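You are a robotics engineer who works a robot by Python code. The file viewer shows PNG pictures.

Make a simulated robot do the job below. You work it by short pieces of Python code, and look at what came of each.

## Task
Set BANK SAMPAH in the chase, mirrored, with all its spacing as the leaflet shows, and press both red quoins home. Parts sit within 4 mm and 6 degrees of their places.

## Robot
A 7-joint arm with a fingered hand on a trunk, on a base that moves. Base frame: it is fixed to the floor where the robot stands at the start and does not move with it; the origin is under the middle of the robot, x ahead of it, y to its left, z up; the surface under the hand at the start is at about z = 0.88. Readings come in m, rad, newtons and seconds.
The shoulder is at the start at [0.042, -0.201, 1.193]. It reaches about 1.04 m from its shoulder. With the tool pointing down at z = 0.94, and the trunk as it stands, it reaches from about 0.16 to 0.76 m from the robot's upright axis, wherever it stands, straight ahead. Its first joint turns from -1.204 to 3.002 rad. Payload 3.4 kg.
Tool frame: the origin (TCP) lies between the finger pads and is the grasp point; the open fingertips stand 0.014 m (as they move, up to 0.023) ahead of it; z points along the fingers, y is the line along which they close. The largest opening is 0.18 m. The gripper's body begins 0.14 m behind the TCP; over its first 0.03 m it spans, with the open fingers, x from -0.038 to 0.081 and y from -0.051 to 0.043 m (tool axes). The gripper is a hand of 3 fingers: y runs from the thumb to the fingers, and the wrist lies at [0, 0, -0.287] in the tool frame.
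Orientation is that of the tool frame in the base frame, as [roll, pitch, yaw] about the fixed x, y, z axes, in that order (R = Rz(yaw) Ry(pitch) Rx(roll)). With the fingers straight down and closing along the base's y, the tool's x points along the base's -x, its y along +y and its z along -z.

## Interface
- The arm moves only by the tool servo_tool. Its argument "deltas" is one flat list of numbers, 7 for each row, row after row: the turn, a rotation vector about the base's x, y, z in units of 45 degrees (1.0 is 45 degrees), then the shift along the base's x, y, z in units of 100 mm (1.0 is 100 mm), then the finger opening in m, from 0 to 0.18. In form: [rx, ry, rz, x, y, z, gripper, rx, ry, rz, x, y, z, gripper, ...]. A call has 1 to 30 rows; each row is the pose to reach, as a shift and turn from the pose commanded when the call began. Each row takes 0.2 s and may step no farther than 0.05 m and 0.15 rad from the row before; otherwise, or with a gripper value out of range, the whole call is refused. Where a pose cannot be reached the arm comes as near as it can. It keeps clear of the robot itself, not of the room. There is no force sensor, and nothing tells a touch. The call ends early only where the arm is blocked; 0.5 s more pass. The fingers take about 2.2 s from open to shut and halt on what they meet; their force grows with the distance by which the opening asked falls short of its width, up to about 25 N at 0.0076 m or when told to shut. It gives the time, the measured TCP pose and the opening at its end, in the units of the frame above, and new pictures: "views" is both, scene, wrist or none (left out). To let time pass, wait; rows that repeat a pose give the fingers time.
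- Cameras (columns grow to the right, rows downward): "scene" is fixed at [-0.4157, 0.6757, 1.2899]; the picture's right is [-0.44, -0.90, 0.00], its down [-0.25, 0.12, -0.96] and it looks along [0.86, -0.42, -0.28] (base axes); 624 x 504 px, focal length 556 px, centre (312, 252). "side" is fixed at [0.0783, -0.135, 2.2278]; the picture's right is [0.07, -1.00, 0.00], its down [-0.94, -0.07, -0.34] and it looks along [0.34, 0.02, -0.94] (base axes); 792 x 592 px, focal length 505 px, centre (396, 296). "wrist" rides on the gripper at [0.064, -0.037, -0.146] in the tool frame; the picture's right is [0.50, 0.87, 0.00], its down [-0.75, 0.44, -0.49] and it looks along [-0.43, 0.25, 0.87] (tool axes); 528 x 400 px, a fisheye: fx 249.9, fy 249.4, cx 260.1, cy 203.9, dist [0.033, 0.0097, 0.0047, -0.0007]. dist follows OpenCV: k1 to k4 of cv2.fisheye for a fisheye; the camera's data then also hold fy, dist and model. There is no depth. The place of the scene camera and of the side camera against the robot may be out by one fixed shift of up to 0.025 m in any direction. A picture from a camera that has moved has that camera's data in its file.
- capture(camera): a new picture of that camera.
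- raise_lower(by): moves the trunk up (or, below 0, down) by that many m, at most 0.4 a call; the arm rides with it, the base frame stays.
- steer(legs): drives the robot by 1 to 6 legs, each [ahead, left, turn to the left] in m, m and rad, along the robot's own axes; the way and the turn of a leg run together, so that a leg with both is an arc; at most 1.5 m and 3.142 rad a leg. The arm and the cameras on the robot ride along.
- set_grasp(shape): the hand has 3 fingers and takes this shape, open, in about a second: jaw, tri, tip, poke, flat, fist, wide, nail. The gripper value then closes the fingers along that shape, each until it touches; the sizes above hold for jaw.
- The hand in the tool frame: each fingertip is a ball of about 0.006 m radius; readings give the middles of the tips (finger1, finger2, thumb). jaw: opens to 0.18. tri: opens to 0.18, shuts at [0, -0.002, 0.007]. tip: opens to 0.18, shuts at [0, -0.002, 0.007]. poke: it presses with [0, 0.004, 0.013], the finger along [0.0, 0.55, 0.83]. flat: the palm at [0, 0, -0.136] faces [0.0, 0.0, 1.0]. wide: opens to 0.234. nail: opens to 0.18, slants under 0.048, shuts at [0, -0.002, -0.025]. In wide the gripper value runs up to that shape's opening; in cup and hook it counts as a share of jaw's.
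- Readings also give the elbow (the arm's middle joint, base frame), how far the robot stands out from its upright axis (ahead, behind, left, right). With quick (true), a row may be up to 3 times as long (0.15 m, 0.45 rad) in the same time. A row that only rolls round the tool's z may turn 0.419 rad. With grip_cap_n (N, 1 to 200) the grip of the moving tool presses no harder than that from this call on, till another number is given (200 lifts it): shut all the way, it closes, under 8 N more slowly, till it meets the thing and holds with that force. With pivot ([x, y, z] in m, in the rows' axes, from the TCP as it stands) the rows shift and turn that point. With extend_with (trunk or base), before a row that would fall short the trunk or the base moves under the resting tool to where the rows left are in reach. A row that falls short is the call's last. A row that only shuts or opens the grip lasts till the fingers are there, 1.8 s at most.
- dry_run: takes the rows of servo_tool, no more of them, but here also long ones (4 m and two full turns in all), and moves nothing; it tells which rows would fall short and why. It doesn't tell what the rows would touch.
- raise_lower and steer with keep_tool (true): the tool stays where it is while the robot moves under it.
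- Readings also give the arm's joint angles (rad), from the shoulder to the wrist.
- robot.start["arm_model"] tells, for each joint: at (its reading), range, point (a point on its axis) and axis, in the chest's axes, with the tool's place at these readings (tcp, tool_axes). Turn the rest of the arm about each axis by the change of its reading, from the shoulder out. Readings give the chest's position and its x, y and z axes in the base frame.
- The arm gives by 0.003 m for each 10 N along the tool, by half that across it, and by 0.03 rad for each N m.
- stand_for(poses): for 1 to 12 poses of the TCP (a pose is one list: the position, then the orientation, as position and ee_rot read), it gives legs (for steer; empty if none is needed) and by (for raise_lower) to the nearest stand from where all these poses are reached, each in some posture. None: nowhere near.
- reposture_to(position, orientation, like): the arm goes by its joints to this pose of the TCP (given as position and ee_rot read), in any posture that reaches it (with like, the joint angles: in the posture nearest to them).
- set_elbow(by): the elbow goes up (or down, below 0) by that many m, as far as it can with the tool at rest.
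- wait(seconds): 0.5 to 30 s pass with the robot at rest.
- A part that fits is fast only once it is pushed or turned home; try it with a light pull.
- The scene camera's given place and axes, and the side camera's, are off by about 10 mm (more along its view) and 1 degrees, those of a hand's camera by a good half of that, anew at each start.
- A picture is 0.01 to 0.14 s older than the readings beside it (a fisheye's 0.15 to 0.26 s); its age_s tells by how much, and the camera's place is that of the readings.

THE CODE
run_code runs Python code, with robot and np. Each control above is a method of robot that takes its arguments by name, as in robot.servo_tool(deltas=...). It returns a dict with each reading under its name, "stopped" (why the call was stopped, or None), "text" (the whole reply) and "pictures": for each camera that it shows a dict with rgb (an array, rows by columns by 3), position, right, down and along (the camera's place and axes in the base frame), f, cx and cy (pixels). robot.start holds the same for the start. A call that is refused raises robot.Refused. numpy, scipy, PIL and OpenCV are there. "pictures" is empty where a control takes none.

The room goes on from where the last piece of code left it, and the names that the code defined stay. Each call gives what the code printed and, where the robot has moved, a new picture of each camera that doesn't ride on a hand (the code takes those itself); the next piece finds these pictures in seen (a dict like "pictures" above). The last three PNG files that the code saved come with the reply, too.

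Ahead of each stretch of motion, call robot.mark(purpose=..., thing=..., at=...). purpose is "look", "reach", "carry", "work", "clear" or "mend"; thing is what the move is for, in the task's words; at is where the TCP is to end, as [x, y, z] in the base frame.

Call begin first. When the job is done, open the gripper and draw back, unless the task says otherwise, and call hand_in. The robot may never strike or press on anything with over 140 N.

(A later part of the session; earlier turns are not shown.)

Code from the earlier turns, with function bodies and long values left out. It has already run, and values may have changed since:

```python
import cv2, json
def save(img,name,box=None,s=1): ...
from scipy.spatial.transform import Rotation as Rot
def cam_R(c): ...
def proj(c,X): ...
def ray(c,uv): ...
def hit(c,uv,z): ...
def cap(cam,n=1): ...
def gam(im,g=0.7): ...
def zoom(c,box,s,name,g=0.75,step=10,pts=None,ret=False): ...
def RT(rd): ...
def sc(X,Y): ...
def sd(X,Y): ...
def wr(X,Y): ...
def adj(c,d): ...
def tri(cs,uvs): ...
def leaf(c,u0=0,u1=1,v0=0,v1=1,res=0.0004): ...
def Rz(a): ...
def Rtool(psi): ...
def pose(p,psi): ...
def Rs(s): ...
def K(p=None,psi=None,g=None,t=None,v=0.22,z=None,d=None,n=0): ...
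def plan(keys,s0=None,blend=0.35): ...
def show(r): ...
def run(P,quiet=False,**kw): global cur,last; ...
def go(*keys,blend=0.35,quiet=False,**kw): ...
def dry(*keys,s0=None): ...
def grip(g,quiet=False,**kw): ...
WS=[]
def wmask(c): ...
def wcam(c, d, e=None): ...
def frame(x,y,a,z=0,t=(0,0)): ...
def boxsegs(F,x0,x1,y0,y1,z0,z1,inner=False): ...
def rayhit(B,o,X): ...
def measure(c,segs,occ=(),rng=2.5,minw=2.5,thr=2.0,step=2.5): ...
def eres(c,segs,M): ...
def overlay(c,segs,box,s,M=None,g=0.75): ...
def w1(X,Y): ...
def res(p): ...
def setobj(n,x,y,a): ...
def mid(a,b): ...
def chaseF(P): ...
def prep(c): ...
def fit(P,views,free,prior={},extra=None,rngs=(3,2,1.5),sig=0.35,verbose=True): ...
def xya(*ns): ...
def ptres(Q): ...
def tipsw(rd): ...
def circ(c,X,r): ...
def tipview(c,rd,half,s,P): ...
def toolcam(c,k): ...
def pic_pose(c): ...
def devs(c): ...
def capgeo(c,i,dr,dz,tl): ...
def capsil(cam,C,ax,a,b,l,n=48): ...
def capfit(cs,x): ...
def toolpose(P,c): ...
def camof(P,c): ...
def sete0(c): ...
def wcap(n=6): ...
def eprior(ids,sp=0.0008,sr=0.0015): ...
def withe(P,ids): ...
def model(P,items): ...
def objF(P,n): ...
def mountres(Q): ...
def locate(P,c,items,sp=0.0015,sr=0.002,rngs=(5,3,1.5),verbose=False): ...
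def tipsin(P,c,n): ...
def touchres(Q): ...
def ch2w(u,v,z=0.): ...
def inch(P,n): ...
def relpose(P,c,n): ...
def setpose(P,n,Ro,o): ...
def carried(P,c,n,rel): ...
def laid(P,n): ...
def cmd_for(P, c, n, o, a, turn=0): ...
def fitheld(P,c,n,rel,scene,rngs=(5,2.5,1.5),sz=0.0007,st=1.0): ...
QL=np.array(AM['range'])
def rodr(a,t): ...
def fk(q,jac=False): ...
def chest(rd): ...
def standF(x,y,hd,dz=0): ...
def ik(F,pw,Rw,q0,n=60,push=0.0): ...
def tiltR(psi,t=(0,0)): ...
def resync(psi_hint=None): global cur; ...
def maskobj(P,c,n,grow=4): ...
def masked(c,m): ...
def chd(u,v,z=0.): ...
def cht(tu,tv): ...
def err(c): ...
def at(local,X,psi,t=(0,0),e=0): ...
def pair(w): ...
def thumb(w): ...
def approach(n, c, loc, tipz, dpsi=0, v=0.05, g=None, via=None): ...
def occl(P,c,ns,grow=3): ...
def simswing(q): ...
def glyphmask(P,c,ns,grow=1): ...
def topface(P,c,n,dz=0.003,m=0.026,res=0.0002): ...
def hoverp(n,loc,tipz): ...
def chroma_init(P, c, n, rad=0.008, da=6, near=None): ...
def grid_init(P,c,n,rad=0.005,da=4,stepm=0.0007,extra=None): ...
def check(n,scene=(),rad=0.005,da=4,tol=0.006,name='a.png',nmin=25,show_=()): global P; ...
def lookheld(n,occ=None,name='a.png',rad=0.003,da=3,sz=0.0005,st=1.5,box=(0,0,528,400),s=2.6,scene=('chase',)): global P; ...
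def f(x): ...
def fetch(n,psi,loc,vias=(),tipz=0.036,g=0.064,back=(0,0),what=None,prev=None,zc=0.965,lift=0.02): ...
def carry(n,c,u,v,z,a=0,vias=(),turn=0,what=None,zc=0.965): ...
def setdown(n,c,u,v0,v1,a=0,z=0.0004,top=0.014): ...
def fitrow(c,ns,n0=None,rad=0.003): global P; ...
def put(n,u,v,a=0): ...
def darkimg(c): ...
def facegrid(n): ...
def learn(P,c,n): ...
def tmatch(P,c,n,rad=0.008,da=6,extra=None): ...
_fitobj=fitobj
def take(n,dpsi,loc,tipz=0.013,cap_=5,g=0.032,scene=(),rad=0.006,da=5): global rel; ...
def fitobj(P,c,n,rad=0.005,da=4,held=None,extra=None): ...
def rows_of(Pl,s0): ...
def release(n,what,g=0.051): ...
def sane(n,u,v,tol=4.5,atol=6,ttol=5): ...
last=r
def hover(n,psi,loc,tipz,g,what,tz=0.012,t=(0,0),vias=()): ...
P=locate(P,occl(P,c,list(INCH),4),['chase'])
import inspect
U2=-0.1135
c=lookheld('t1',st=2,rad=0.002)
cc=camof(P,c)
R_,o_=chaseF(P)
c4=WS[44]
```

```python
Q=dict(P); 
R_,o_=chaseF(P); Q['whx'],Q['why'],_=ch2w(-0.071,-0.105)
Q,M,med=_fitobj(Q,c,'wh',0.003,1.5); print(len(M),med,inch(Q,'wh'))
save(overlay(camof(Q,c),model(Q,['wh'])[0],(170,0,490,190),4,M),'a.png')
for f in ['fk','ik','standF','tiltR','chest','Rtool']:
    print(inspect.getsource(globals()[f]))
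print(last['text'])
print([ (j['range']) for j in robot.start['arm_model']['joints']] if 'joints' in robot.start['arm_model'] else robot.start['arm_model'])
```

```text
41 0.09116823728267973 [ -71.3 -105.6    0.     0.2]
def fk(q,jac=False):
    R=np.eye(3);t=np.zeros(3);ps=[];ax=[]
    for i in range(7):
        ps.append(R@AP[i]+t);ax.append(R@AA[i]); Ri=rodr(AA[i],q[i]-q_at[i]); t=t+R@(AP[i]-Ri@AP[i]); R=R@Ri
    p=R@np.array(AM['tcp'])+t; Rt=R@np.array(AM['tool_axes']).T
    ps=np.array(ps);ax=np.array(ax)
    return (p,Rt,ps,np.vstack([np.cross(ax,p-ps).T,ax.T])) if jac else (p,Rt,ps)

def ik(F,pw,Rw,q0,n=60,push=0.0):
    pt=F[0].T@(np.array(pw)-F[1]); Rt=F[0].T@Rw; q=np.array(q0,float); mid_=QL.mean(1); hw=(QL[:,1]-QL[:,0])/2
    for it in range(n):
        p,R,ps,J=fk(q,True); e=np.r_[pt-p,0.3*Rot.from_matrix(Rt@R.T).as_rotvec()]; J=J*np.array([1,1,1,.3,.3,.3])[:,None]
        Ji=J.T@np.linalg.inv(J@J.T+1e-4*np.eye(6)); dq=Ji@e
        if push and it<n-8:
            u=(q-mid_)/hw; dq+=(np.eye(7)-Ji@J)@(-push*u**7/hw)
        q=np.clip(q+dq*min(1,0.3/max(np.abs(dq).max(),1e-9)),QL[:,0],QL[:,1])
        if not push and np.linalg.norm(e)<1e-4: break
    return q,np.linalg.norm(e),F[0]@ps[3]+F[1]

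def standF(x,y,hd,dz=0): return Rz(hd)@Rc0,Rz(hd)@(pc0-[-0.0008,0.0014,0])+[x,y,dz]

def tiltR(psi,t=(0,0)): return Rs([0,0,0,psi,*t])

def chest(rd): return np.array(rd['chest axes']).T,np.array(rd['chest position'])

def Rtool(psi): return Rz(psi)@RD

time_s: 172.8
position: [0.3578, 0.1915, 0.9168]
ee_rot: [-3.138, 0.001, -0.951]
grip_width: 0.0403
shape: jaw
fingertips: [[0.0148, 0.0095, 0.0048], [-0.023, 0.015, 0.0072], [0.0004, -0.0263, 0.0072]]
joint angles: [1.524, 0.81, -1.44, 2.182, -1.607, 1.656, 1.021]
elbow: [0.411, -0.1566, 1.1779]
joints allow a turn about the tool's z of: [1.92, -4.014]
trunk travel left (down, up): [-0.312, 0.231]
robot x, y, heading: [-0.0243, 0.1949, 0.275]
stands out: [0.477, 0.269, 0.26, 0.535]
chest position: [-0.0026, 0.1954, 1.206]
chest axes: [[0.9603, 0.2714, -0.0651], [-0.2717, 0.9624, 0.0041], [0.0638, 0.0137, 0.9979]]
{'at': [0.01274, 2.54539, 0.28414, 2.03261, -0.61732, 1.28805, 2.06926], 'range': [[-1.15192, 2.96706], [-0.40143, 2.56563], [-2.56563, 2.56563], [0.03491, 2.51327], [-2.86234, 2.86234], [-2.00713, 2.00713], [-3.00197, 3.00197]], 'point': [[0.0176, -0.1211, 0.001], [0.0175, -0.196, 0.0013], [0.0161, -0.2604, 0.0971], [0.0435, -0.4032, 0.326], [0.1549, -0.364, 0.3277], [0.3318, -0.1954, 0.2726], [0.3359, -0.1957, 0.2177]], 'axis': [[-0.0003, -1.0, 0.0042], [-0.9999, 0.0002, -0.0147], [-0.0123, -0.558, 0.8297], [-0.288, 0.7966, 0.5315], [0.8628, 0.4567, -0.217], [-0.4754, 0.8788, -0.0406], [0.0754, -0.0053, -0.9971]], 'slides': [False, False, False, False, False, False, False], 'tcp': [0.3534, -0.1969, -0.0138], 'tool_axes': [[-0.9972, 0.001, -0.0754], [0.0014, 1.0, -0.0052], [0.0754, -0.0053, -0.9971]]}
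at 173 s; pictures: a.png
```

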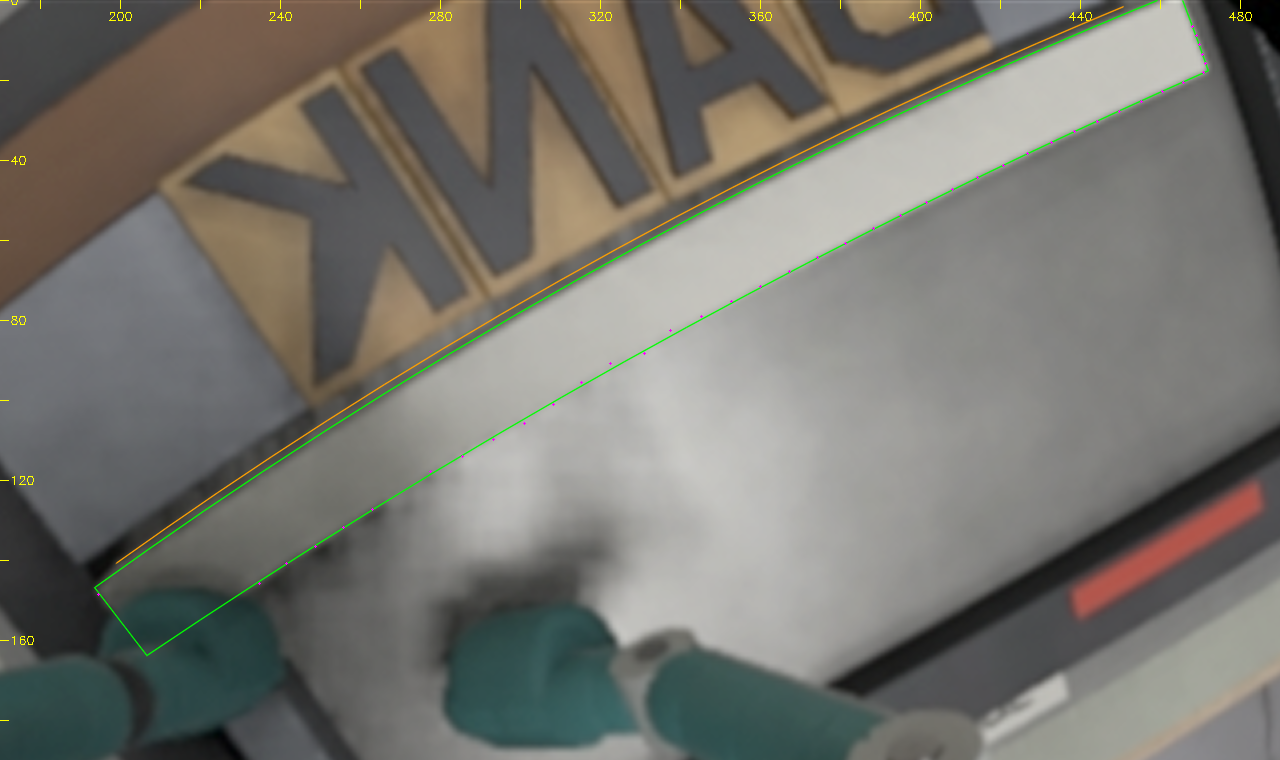

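```python
P['whx'],P['why'],P['wha_']=Q['whx'],Q['why'],Q['wha_']
U2=-0.1153
def track(F,poses,q0,push=0.3):
    q=np.array(q0); out=[]
    for nm,p,psi,t in poses:
        qq,e,el=ik(F,p,tiltR(psi,t),q,push=push)
        mg=np.minimum(qq-QL[:,0],QL[:,1]-qq)
        out.append('%s e%.3f m%.2f(j%d) J7 %.1f elb %s'%(nm,e,mg[:6].min(),mg[:6].argmin()+1,qq[6],np.round(el,2)))
    return out
poses=[('H',(0.3675,0.437,0.915),220,(0,0)),('A1',(0.67,0.44,0.915),171,(0,0)),('P',(0.556,0.18,0.915),193,(0,0)),('M',(0.684,0.545,0.915),233,(0,0)),('A3',(0.46,0.625,0.915),210,(0,0)),('S',(0.37,0.59,0.915),176,(0,0)),('Q2',(0.59,0.645,0.915),200,(0,0)),('Q1',(0.30,0.46,0.925),200,(0,0)),('rowS',ch2w(U2,-0.2,0.02),248,(0,0)),('rowH',ch2w(U2,-0.04,0.02),248,(0,0)),('Qr',ch2w(-0.143,-0.178,0.03),248,(0,0))]
for st in [(-0.056,0.407,15.3),(-0.063,0.46,15.3),(-0.069,0.50,15.3)]:
    print(st); print('\n'.join(track(standF(*st),poses,last['joint angles'])))
sd=camof(P,seen['side'])
for uv,z in [((143,477),0.9),((143,477),1.2),((143,477),0.6),((0,477),0.9),((110,408),0.882),((60,340),0.0),((20,520),0)]: print(uv,z,hit(sd,np.array(uv,float),z))
```

```text
(-0.056, 0.407, 15.3)
H e0.000 m0.50(j4) J7 -0.7 elb [0.4  0.08 1.23]
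A1 e0.000 m0.46(j6) J7 -0.7 elb [0.42 0.18 1.21]
P e0.000 m0.43(j6) J7 -1.1 elb [ 0.3  -0.06  1.2 ]
M e0.000 m0.42(j4) J7 -1.9 elb [0.41 0.31 1.2 ]
A3 e0.000 m0.53(j6) J7 -0.7 elb [0.42 0.27 1.23]
S e0.000 m0.56(j6) J7 0.1 elb [0.42 0.24 1.24]
Q2 e0.000 m0.44(j2) J7 -1.0 elb [0.41 0.34 1.21]
Q1 e0.000 m0.37(j4) J7 -0.1 elb [0.41 0.12 1.25]
rowS e0.000 m0.49(j6) J7 -2.3 elb [ 0.07 -0.16  1.23]
rowH e0.000 m0.29(j4) J7 -1.8 elb [ 0.18 -0.13  1.19]
Qr e0.000 m0.42(j4) J7 -2.3 elb [ 0.05 -0.16  1.24]
(-0.063, 0.46, 15.3)
H e0.000 m0.44(j4) J7 -0.8 elb [0.36 0.08 1.22]
A1 e0.000 m0.46(j6) J7 -0.8 elb [0.41 0.2  1.21]
P e0.000 m0.42(j6) J7 -1.3 elb [ 0.27 -0.03  1.2 ]
M e0.000 m0.44(j6) J7 -1.9 elb [0.41 0.31 1.2 ]
A3 e0.000 m0.53(j6) J7 -0.7 elb [0.41 0.27 1.23]
S e0.000 m0.55(j6) J7 0.1 elb [0.41 0.24 1.24]
Q2 e0.000 m0.47(j6) J7 -1.0 elb [0.41 0.34 1.21]
Q1 e0.000 m0.29(j4) J7 -0.2 elb [0.38 0.11 1.24]
rowS e0.000 m0.51(j6) J7 -2.5 elb [ 0.05 -0.11  1.23]
rowH e0.000 m0.35(j4) J7 -2.0 elb [ 0.13 -0.1   1.2 ]
Qr e0.000 m0.51(j6) J7 -2.4 elb [ 0.02 -0.11  1.24]
(-0.069, 0.5, 15.3)
H e0.000 m0.41(j4) J7 -0.9 elb [0.33 0.08 1.21]
A1 e0.000 m0.46(j6) J7 -0.8 elb [0.4  0.21 1.21]
P e0.000 m0.41(j6) J7 -1.4 elb [0.25 0.   1.19]
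M e0.000 m0.45(j6) J7 -1.9 elb [0.41 0.32 1.2 ]
A3 e0.000 m0.53(j6) J7 -0.8 elb [0.41 0.27 1.23]
S e0.000 m0.54(j6) J7 0.1 elb [0.4  0.24 1.24]
Q2 e0.000 m0.48(j6) J7 -1.0 elb [0.41 0.34 1.21]
Q1 e0.000 m0.25(j4) J7 -0.3 elb [0.35 0.11 1.23]
rowS e0.000 m0.51(j6) J7 -2.6 elb [ 0.04 -0.07  1.23]
rowH e0.000 m0.41(j4) J7 -2.1 elb [ 0.09 -0.06  1.21]
Qr e0.000 m0.52(j6) J7 -2.6 elb [ 0.01 -0.07  1.24]
(143, 477) 0.9 [0.0186 0.5005 0.9   ]
(143, 477) 1.2 [0.0329 0.3574 1.2   ]
(143, 477) 0.6 [0.0043 0.6436 0.6   ]
(0, 477) 0.9 [-0.0079  0.8549  0.9   ]
(110, 408) 0.882 [0.1788 0.636  0.882 ]
(60, 340) 0.0 [0.5244 1.4462 0.    ]
(20, 520) 0 [-0.2232  1.3898  0.    ]
at 173 s; pictures: none, as the robot has not moved
```

```python
release('t1','thin space (left end of row 2)',g=0.050)
go(K(d=(0,0,0.022),v=0.09),K(z=0.975,psi=145,g=0.064,v=0.15))
robot.mark(purpose='reach',thing='sort H',at=[0.354,0.434,0.914])
hd=last['robot x, y, heading'][2]; d=np.array([-0.056,0.412])-np.array(last['robot x, y, heading'][:2]); leg=(Rz(-np.degrees(hd))[:2,:2]@d).tolist()+[0.0]; print(leg)
r=robot.steer(legs=[leg]); print(r['text']); last=r; resync()
c=wcap(); save(c['rgb'],'a.png',s=2.4)
```

```text
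t 175.9 pos [0.3606 0.1922 0.9743] err mm [ 1.1  0.4 -0.7] rot err deg [-0.21 -0.13 -0.24] w 0.0638 stop None
   tips [[0.033, 0.0187, 0.0084], [-0.0324, 0.0185, 0.0075], [0.0001, -0.0368, 0.0071]] q [1.607, 0.789, -1.365, 2.157, -1.489, 1.744, 0.693]
[0.028443961248356953, 0.21755054830659923, 0.0]
time_s: 178.1
position: [0.3272, 0.4045, 0.974]
ee_rot: [-3.141, -0.003, -0.617]
grip_width: 0.0639
shape: jaw
fingertips: [[0.033, 0.0187, 0.0084], [-0.0324, 0.0185, 0.0075], [0.0001, -0.0368, 0.0071]]
joint angles: [1.606, 0.791, -1.365, 2.159, -1.487, 1.742, 0.691]
elbow: [0.383, 0.0627, 1.2042]
trunk travel left (down, up): [-0.312, 0.231]
robot x, y, heading: [-0.0579, 0.4066, 0.273]
stands out: [0.48, 0.263, 0.254, 0.531]
chest position: [-0.0353, 0.4097, 1.2043]
chest axes: [[0.9604, 0.2708, -0.0654], [-0.2712, 0.9625, 0.0037], [0.0639, 0.0142, 0.9979]]
commanded [0.3279 0.4049 0.9757] read [0.3272 0.4045 0.974 ] psi 144.64860590993555
view 49 [[-0.7, -0.4, -1.7, -1.3, -2.8, -0.0], [-0.7, -1.3, -0.1, -1.7, -0.4, 1.0]]
at 178 s; pictures: scene, side, a.png
```

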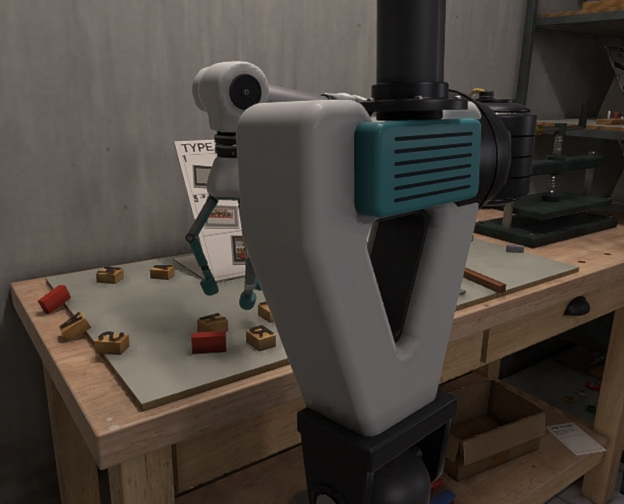

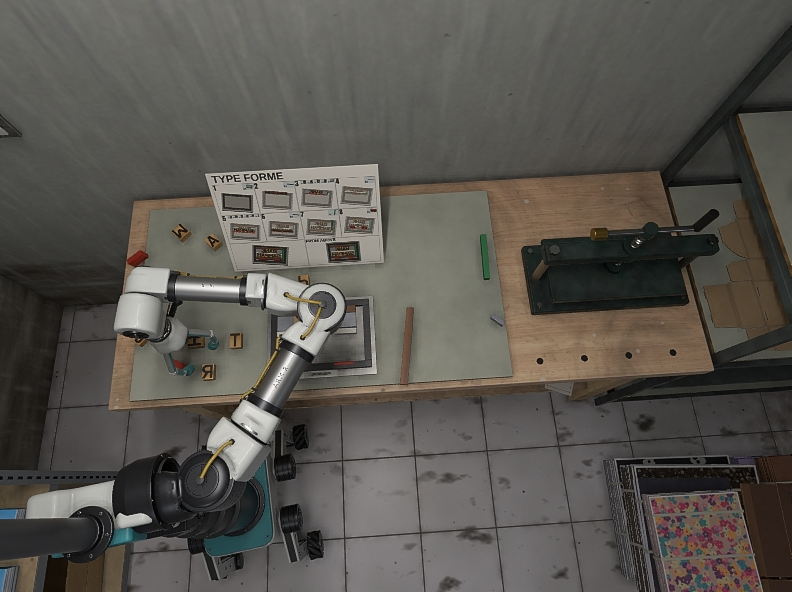

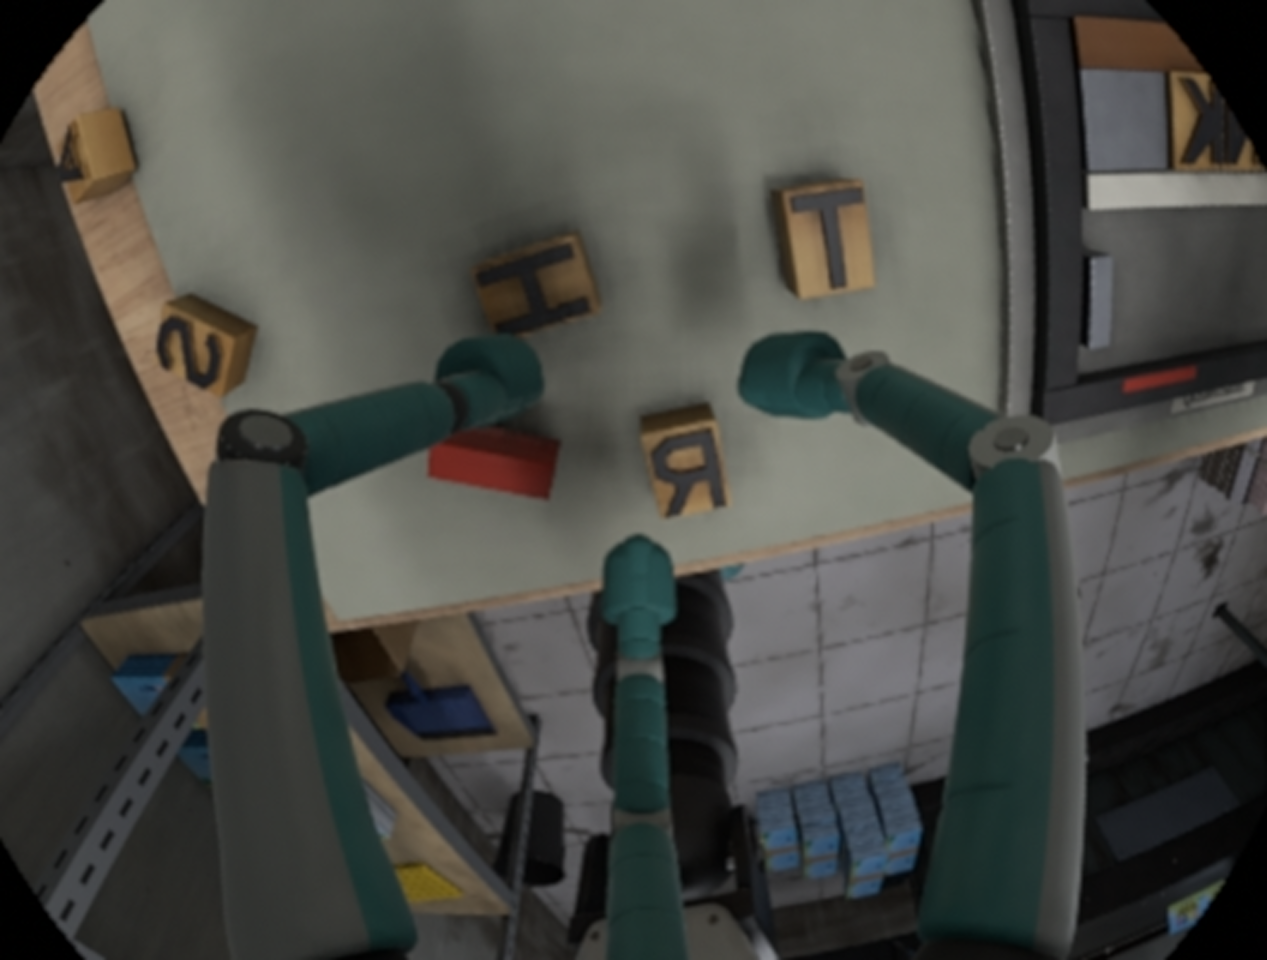

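```python
P=withe(P,[c['id']])
Q,M,med=fitobj(P,c,'H',0.006,5); print(len(M),med,[round(Q[k],4) for k in xya('H')],[round(P[k],4) for k in xya('H')])
if len(M)>25 and med<0.4: P=Q
hover('H',P['Ha_']+120,(0,-0.0135),0.036,0.064,'sort H')
c=take('H',120,(0,-0.0135))
```

```text
16 0.2954226665979893 [np.float64(0.368), np.float64(0.4382), np.float64(97.2153)] [0.3675, 0.437, np.float64(100.6148)]
t 181.6 pos [0.3809 0.4377 0.9366] err mm [ 0.1 -1.8 -0.8] rot err deg [0.03 0.1  0.12] w 0.0639 stop None
   tips [[0.033, 0.0187, 0.0084], [-0.0324, 0.0185, 0.0075], [0.0001, -0.0368, 0.0071]] q [1.532, 0.719, -1.388, 1.976, -1.597, 1.71, -0.759]
view 50 [[0.1, -1.8, -0.8, 0.6, 1.8, 2.1], [-1.6, -3.2, -1.3, 1.5, 1.2, 2.9]]
H n 70 med 0.27 shift 1.3 mm at [  0.3665   0.4362 100.9874] tips [[-0.6, -51.3, 34.5], [-32.9, 5.5, 35.4], [31.2, 4.8, 35.9], [-0.8, -13.4, 42.9]]
t 184.1 pos [0.3812 0.4405 0.9141] err mm [ 0.5  0.2 -0.8] rot err deg [0.08 0.22 0.06] w 0.0413 stop None
   tips [[0.015, 0.0089, 0.0047], [-0.022, 0.0164, 0.0068], [0.0002, -0.0275, 0.0071]] q [1.499, 0.714, -1.408, 1.972, -1.637, 1.681, -0.761]
view 51 [[0.5, 0.2, -0.8, 1.4, 3.9, 1.1], [0.2, -1.3, -0.0, -1.4, 2.1, 3.8]]
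  glyph match 0.98 H n 50 med 0.27 shift 2.4 mm at [  0.3688   0.4368 104.0974] tips [[-1.0, -29.5, 16.1], [-24.3, 0.2, 14.0], [24.9, 0.1, 13.8], [0.2, -12.1, 20.8]]
at 184 s; pictures: scene, side, a.png, b.png
```

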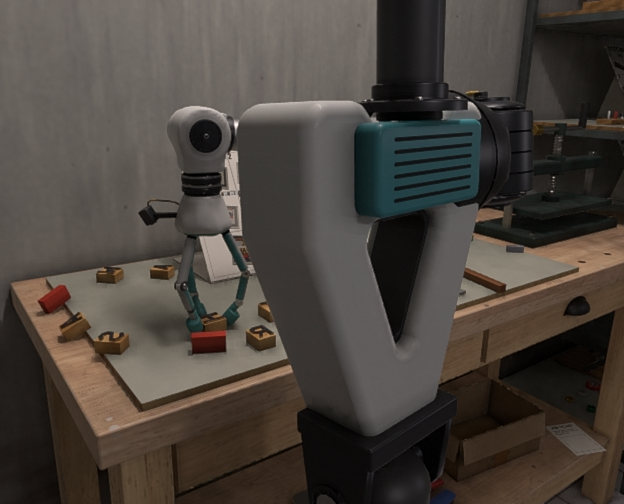

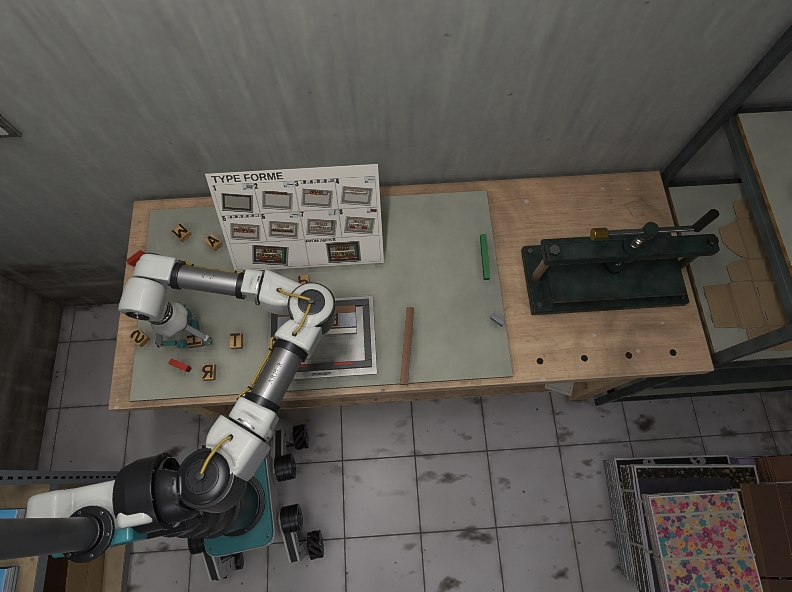

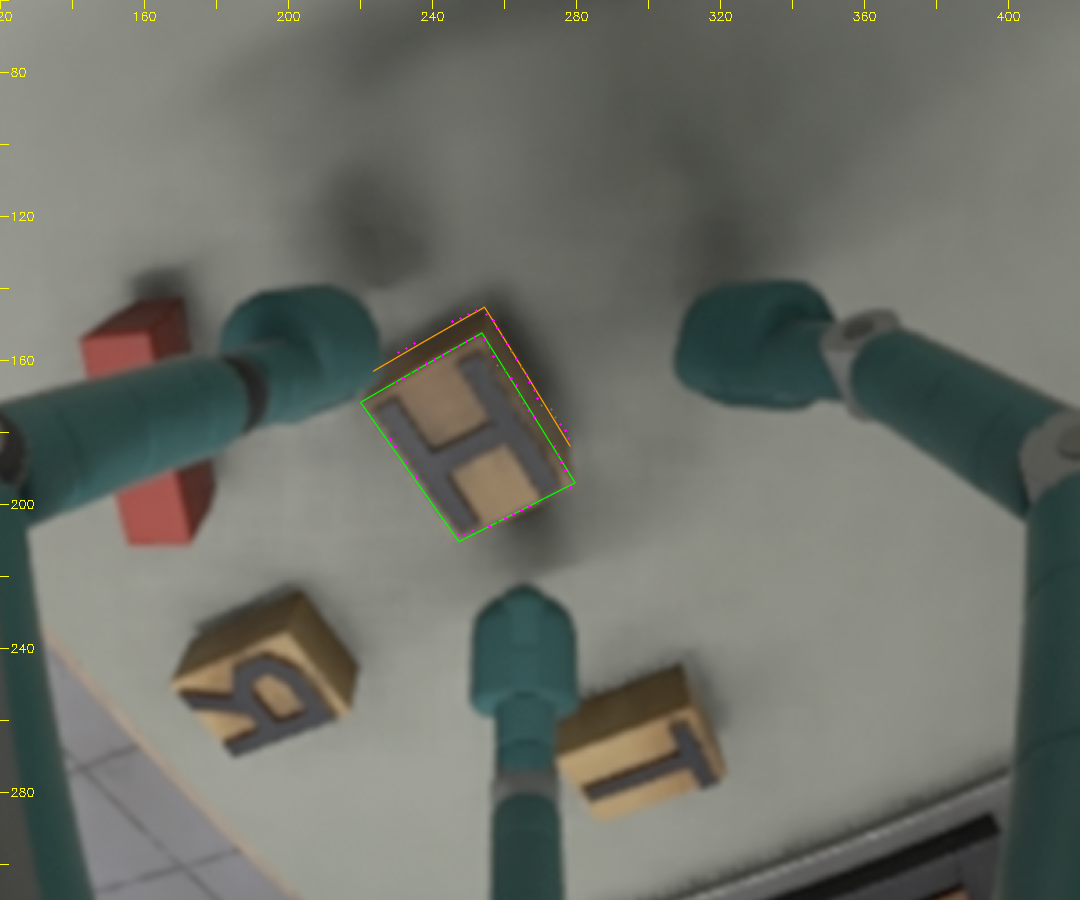

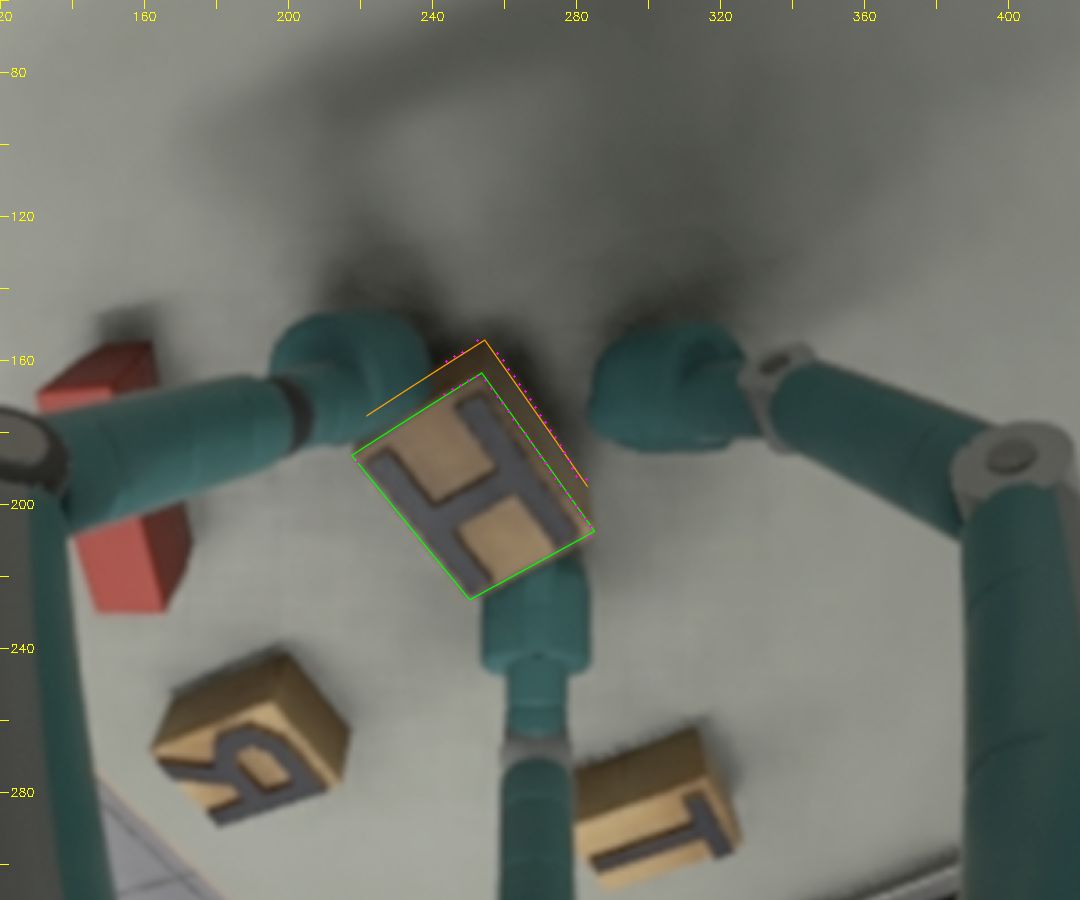

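```python
carry('H',c,U2,-0.036,0.026,what='sort H')
c=lookheld('H',st=2); sane('H',U2,-0.036); rel=relpose(P,c,'H'); fitrow(c,['wh'],'H')
```

```text
t 188.2 pos [0.3625 0.1651 0.9489] err mm [ 0.6 -1.7 -0.8] rot err deg [-0.34  0.09  0.26] w 0.0412 stop None
   tips [[0.015, 0.0089, 0.0047], [-0.0244, 0.0139, 0.0063], [0.0007, -0.028, 0.0069]] q [1.443, 1.541, -1.285, 2.208, -1.525, 1.658, 0.34]
view 52 [[0.6, -1.7, -0.8, -5.9, 1.5, 4.6], [-1.5, -2.2, 0.3, -4.6, 1.2, 3.8]]
n 189 tool err mm/mrad [ 0.4 -0.8  0.2 -0.6  0.2  0.2]
  glyph match 0.95 H n 48 med 0.17 in chase [-114.6  -35.7   26.2   -3.2] tilt [0.3 0.2] tips [[0.4, -30.3, 16.3], [-23.4, 1.4, 14.5], [25.4, 0.4, 14.0], [0.7, -12.9, 20.9]]
wh 46 0.11 [ -69.4 -105.5    0.    -0.8]
at 188 s; pictures: scene, side, a.png
```

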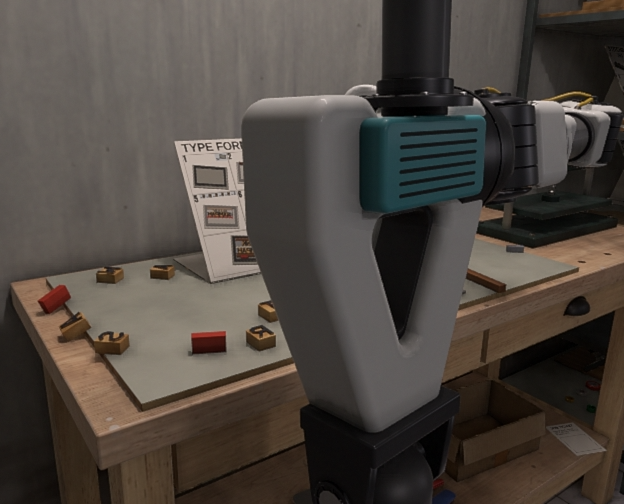

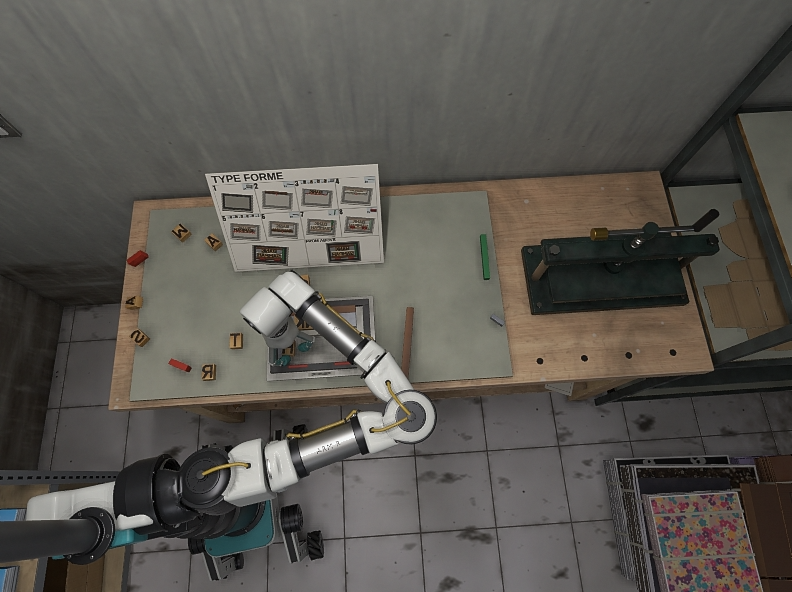

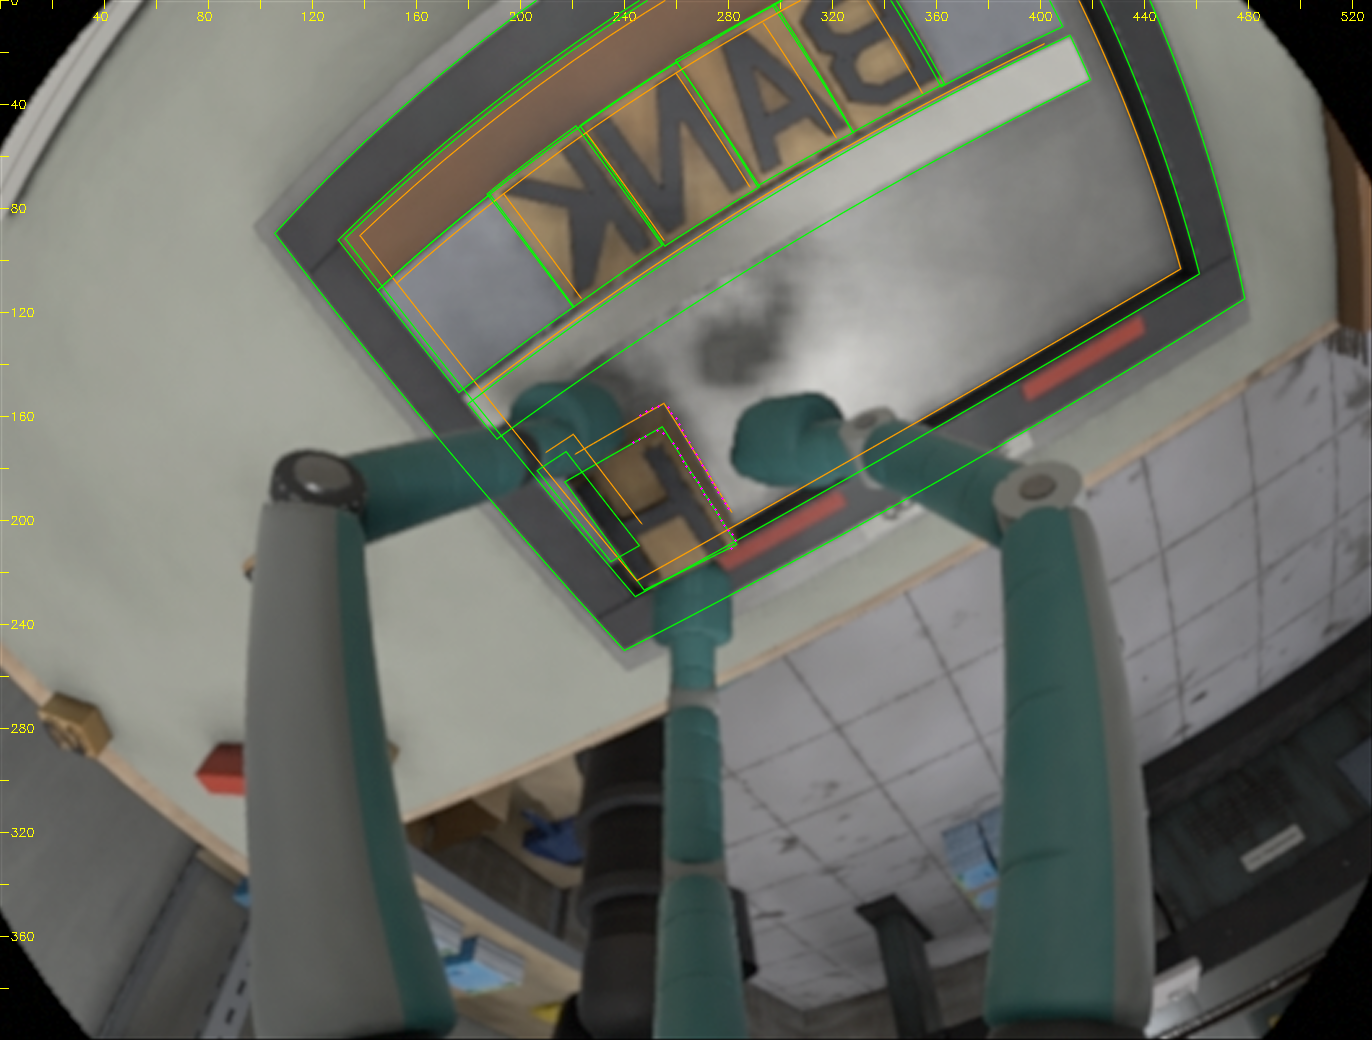

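```python
setdown('H',c,U2,-0.0345,-0.0236)
c=lookheld('H',st=2); fitrow(c,['wh'],'H')
```

```text
t 190.0 pos [0.3608 0.1774 0.9234] err mm [ 0.5 -1.4 -0.5] rot err deg [-0.34  0.07 -0.14] w 0.0405 stop None
   tips [[0.015, 0.0089, 0.0047], [-0.0228, 0.0157, 0.0071], [0.0001, -0.0279, 0.0062]] q [1.398, 1.511, -1.309, 2.222, -1.573, 1.611, 0.33]
view 53 [[0.5, -1.4, -0.5, -6.0, 1.2, -2.5], [-0.4, -3.4, -0.3, -6.3, 1.3, -3.1]]
n 180 tool err mm/mrad [ 0.8 -2.4  0.9 -3.8  1.5 -4.4]
  glyph match 0.97 H n 50 med 0.21 in chase [-115.6  -26.4    1.     0.5] tilt [1.  0.6] tips [[0.5, -29.0, 16.8], [-23.7, 0.8, 13.6], [25.5, 1.8, 14.8], [1.0, -11.4, 21.1]]
wh 47 0.12 [ -69.5 -105.7    0.    -0.7]
at 190 s; pictures: scene, side, a.png
```

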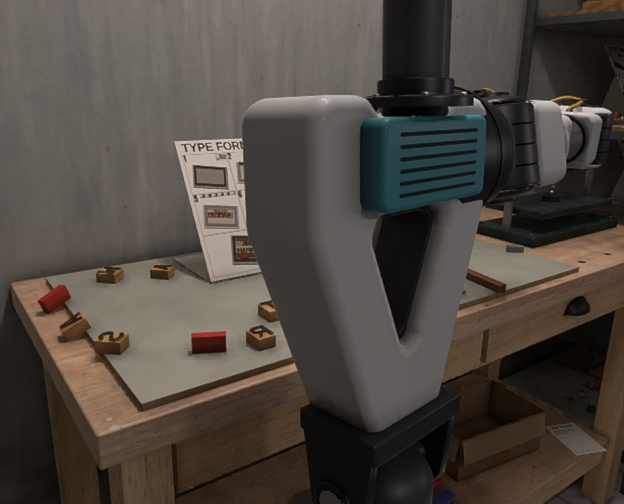

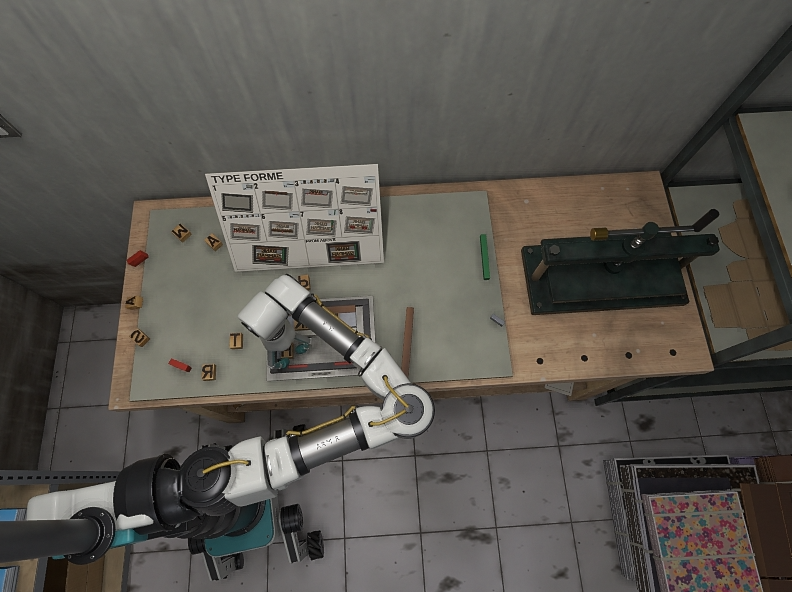

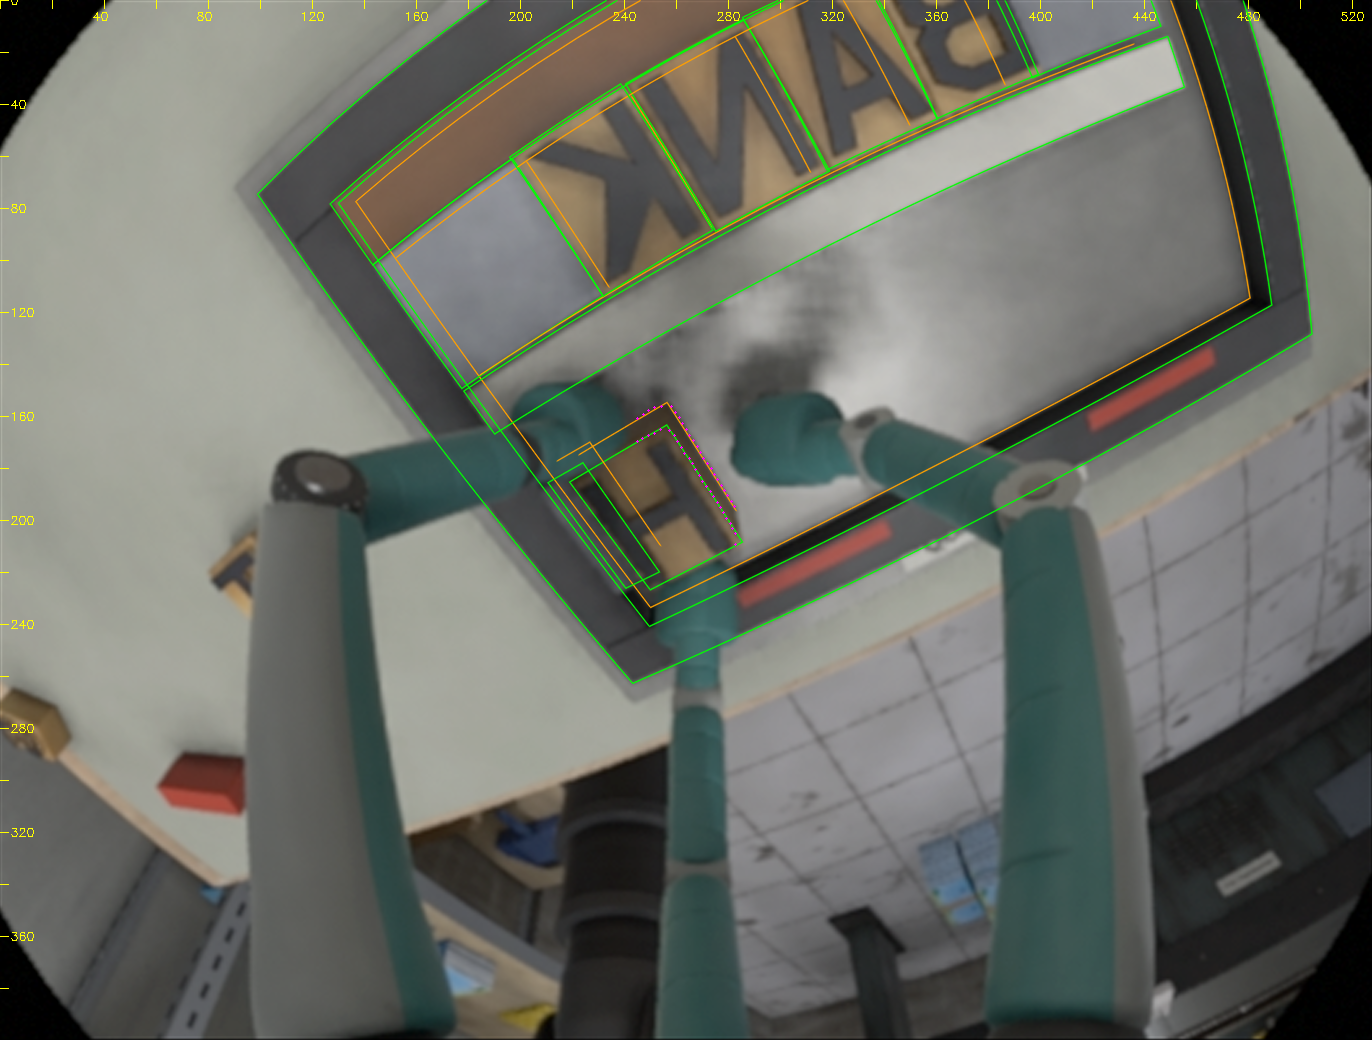

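```python
put('t1',-0.1145,-0.0058)
LF=np.array([[0.573,0.367,0.894],[0.634,-0.046,0.894],[0.779,-0.026,1.157],[0.721,0.387,1.157]])
ss=np.linspace(0,1,25); LP=np.array([(LF[0]*(1-a)+LF[1]*a)*(1-b)+(LF[3]*(1-a)+LF[2]*a)*b for a in ss for b in ss])
def segd(X,a,b):
    t=np.clip((X-a)@(b-a)/((b-a)@(b-a)+1e-12),0,1); return np.linalg.norm(X-a-t[:,None]*(b-a),axis=1).min()
def caps(F,q):
    p,R,ps,J=fk(q,True); W=lambda x:F[0]@x+F[1]; a6=J[3:,5]; hc=ps[5]-0.066*a6
    return [('fore',W(ps[4]),W(hc),0.047),('hous',W(ps[5]-0.07*a6),W(ps[5]+0.01*a6),0.052),('hand',W(ps[5]),W(p+R@[0,0,-0.15]),0.05),('cam',W(p+R@[0.064,-0.037,-0.15]),W(p+R@[0.08,-0.046,-0.17]),0.025),('fing',W(p+R@[0,0,-0.1]),W(p+R@[0,0,-0.06]),0.065)]
def clearance(Pl,q0=None,verbose=True):
    F=chest(last); q=np.array(last['joint angles'] if q0 is None else q0); best=(9,); mg=9
    for i,s in enumerate(Pl):
        q,e,el=ik(F,s[:3],Rs(s),q); mg=min(mg,np.minimum(q-QL[:,0],QL[:,1]-q).min())
        for nm,a,b,r in caps(F,q):
            d=segd(LP,a,b)-r
            if d<best[0]: best=(d,nm,i)
    if verbose: print('leaflet clearance %.3f %s row %d of %d; joint margin %.2f; end q'%(*best,len(Pl),mg),np.round(q,2),'elbow',np.round(el,2))
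    return best[0]
def tl(a,tau): return -tau*np.array([np.cos(np.radians(a)),np.sin(np.radians(a))])
def pinchp(n,tau,tipz,off=0.0135,up=0,x=0,y=0):
    Ro,o=objF(P,n); Rt=Rot.from_rotvec([np.radians(-tau),0,0]).as_matrix()
    return o+Ro@(np.array([x,y,tipz+up])+Rt@[0,-off,0.0074])
a=P['A1a_']
for tau in (0,10,15,20):
    p=pinchp('A1',tau,0.013)
    ks=[K(d=(0,0,0.02),v=0.09),K(z=0.965,v=0.15),K((0.50,0.42,0.965),150,g=0.064,t=tl(a,tau*0.8)),K((p[0],p[1],0.965),a+120,t=tl(a,tau)),K(p,v=0.1)]
    print(tau,end=' '); clearance(plan(ks))
print([ (nm,np.round(a_,3),np.round(b_,3)) for nm,a_,b_,r in caps(chest(last),last['joint angles'])])
im=seen['side']['rgb'].copy(); sd=camof(P,seen['side']); im=cv2.resize(im,None,fx=2,fy=2)
for nm,a_,b_,r in caps(chest(last),last['joint angles']):
    for x in (a_,b_):
        uv=proj(sd,x)*2; cv2.circle(im,tuple(int(v) for v in uv),int(2*505*r/((x-sd['position'])@sd['along'])),(0,255,0),1)
cv2.polylines(im,[(proj(sd,LF)*2).astype(np.int32)],True,(255,0,255),1)
save(im,'a.png',(300,300,1000,900),1.6)
```

```text
0 leaflet clearance -0.007 hous row 16 of 17; joint margin 0.24; end q [ 1.54  0.44 -1.37  0.86 -1.74  1.64 -0.73] elbow [0.42 0.19 1.18]
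10 leaflet clearance 0.002 fing row 12 of 17; joint margin 0.19; end q [ 1.56  0.45 -1.41  1.02 -1.87  1.64 -0.59] elbow [0.42 0.19 1.19]
15 leaflet clearance 0.006 fing row 12 of 17; joint margin 0.17; end q [ 1.57  0.45 -1.44  1.09 -1.93  1.64 -0.53] elbow [0.42 0.19 1.19]
20 leaflet clearance 0.010 fing row 12 of 17; joint margin 0.14; end q [ 1.58  0.44 -1.47  1.15 -1.99  1.66 -0.46] elbow [0.42 0.19 1.19]
[('fore', array([ 0.279, -0.054,  1.206]), array([0.413, 0.147, 1.214])), ('hous', array([0.416, 0.145, 1.214]), array([0.35 , 0.189, 1.213])), ('hand', array([0.358, 0.183, 1.213]), array([0.358, 0.182, 1.076])), ('cam', array([0.426, 0.154, 1.076]), array([0.443, 0.147, 1.097])), ('fing', array([0.358, 0.181, 1.026]), array([0.358, 0.181, 0.986]))]
at 190 s; pictures: a.png
```

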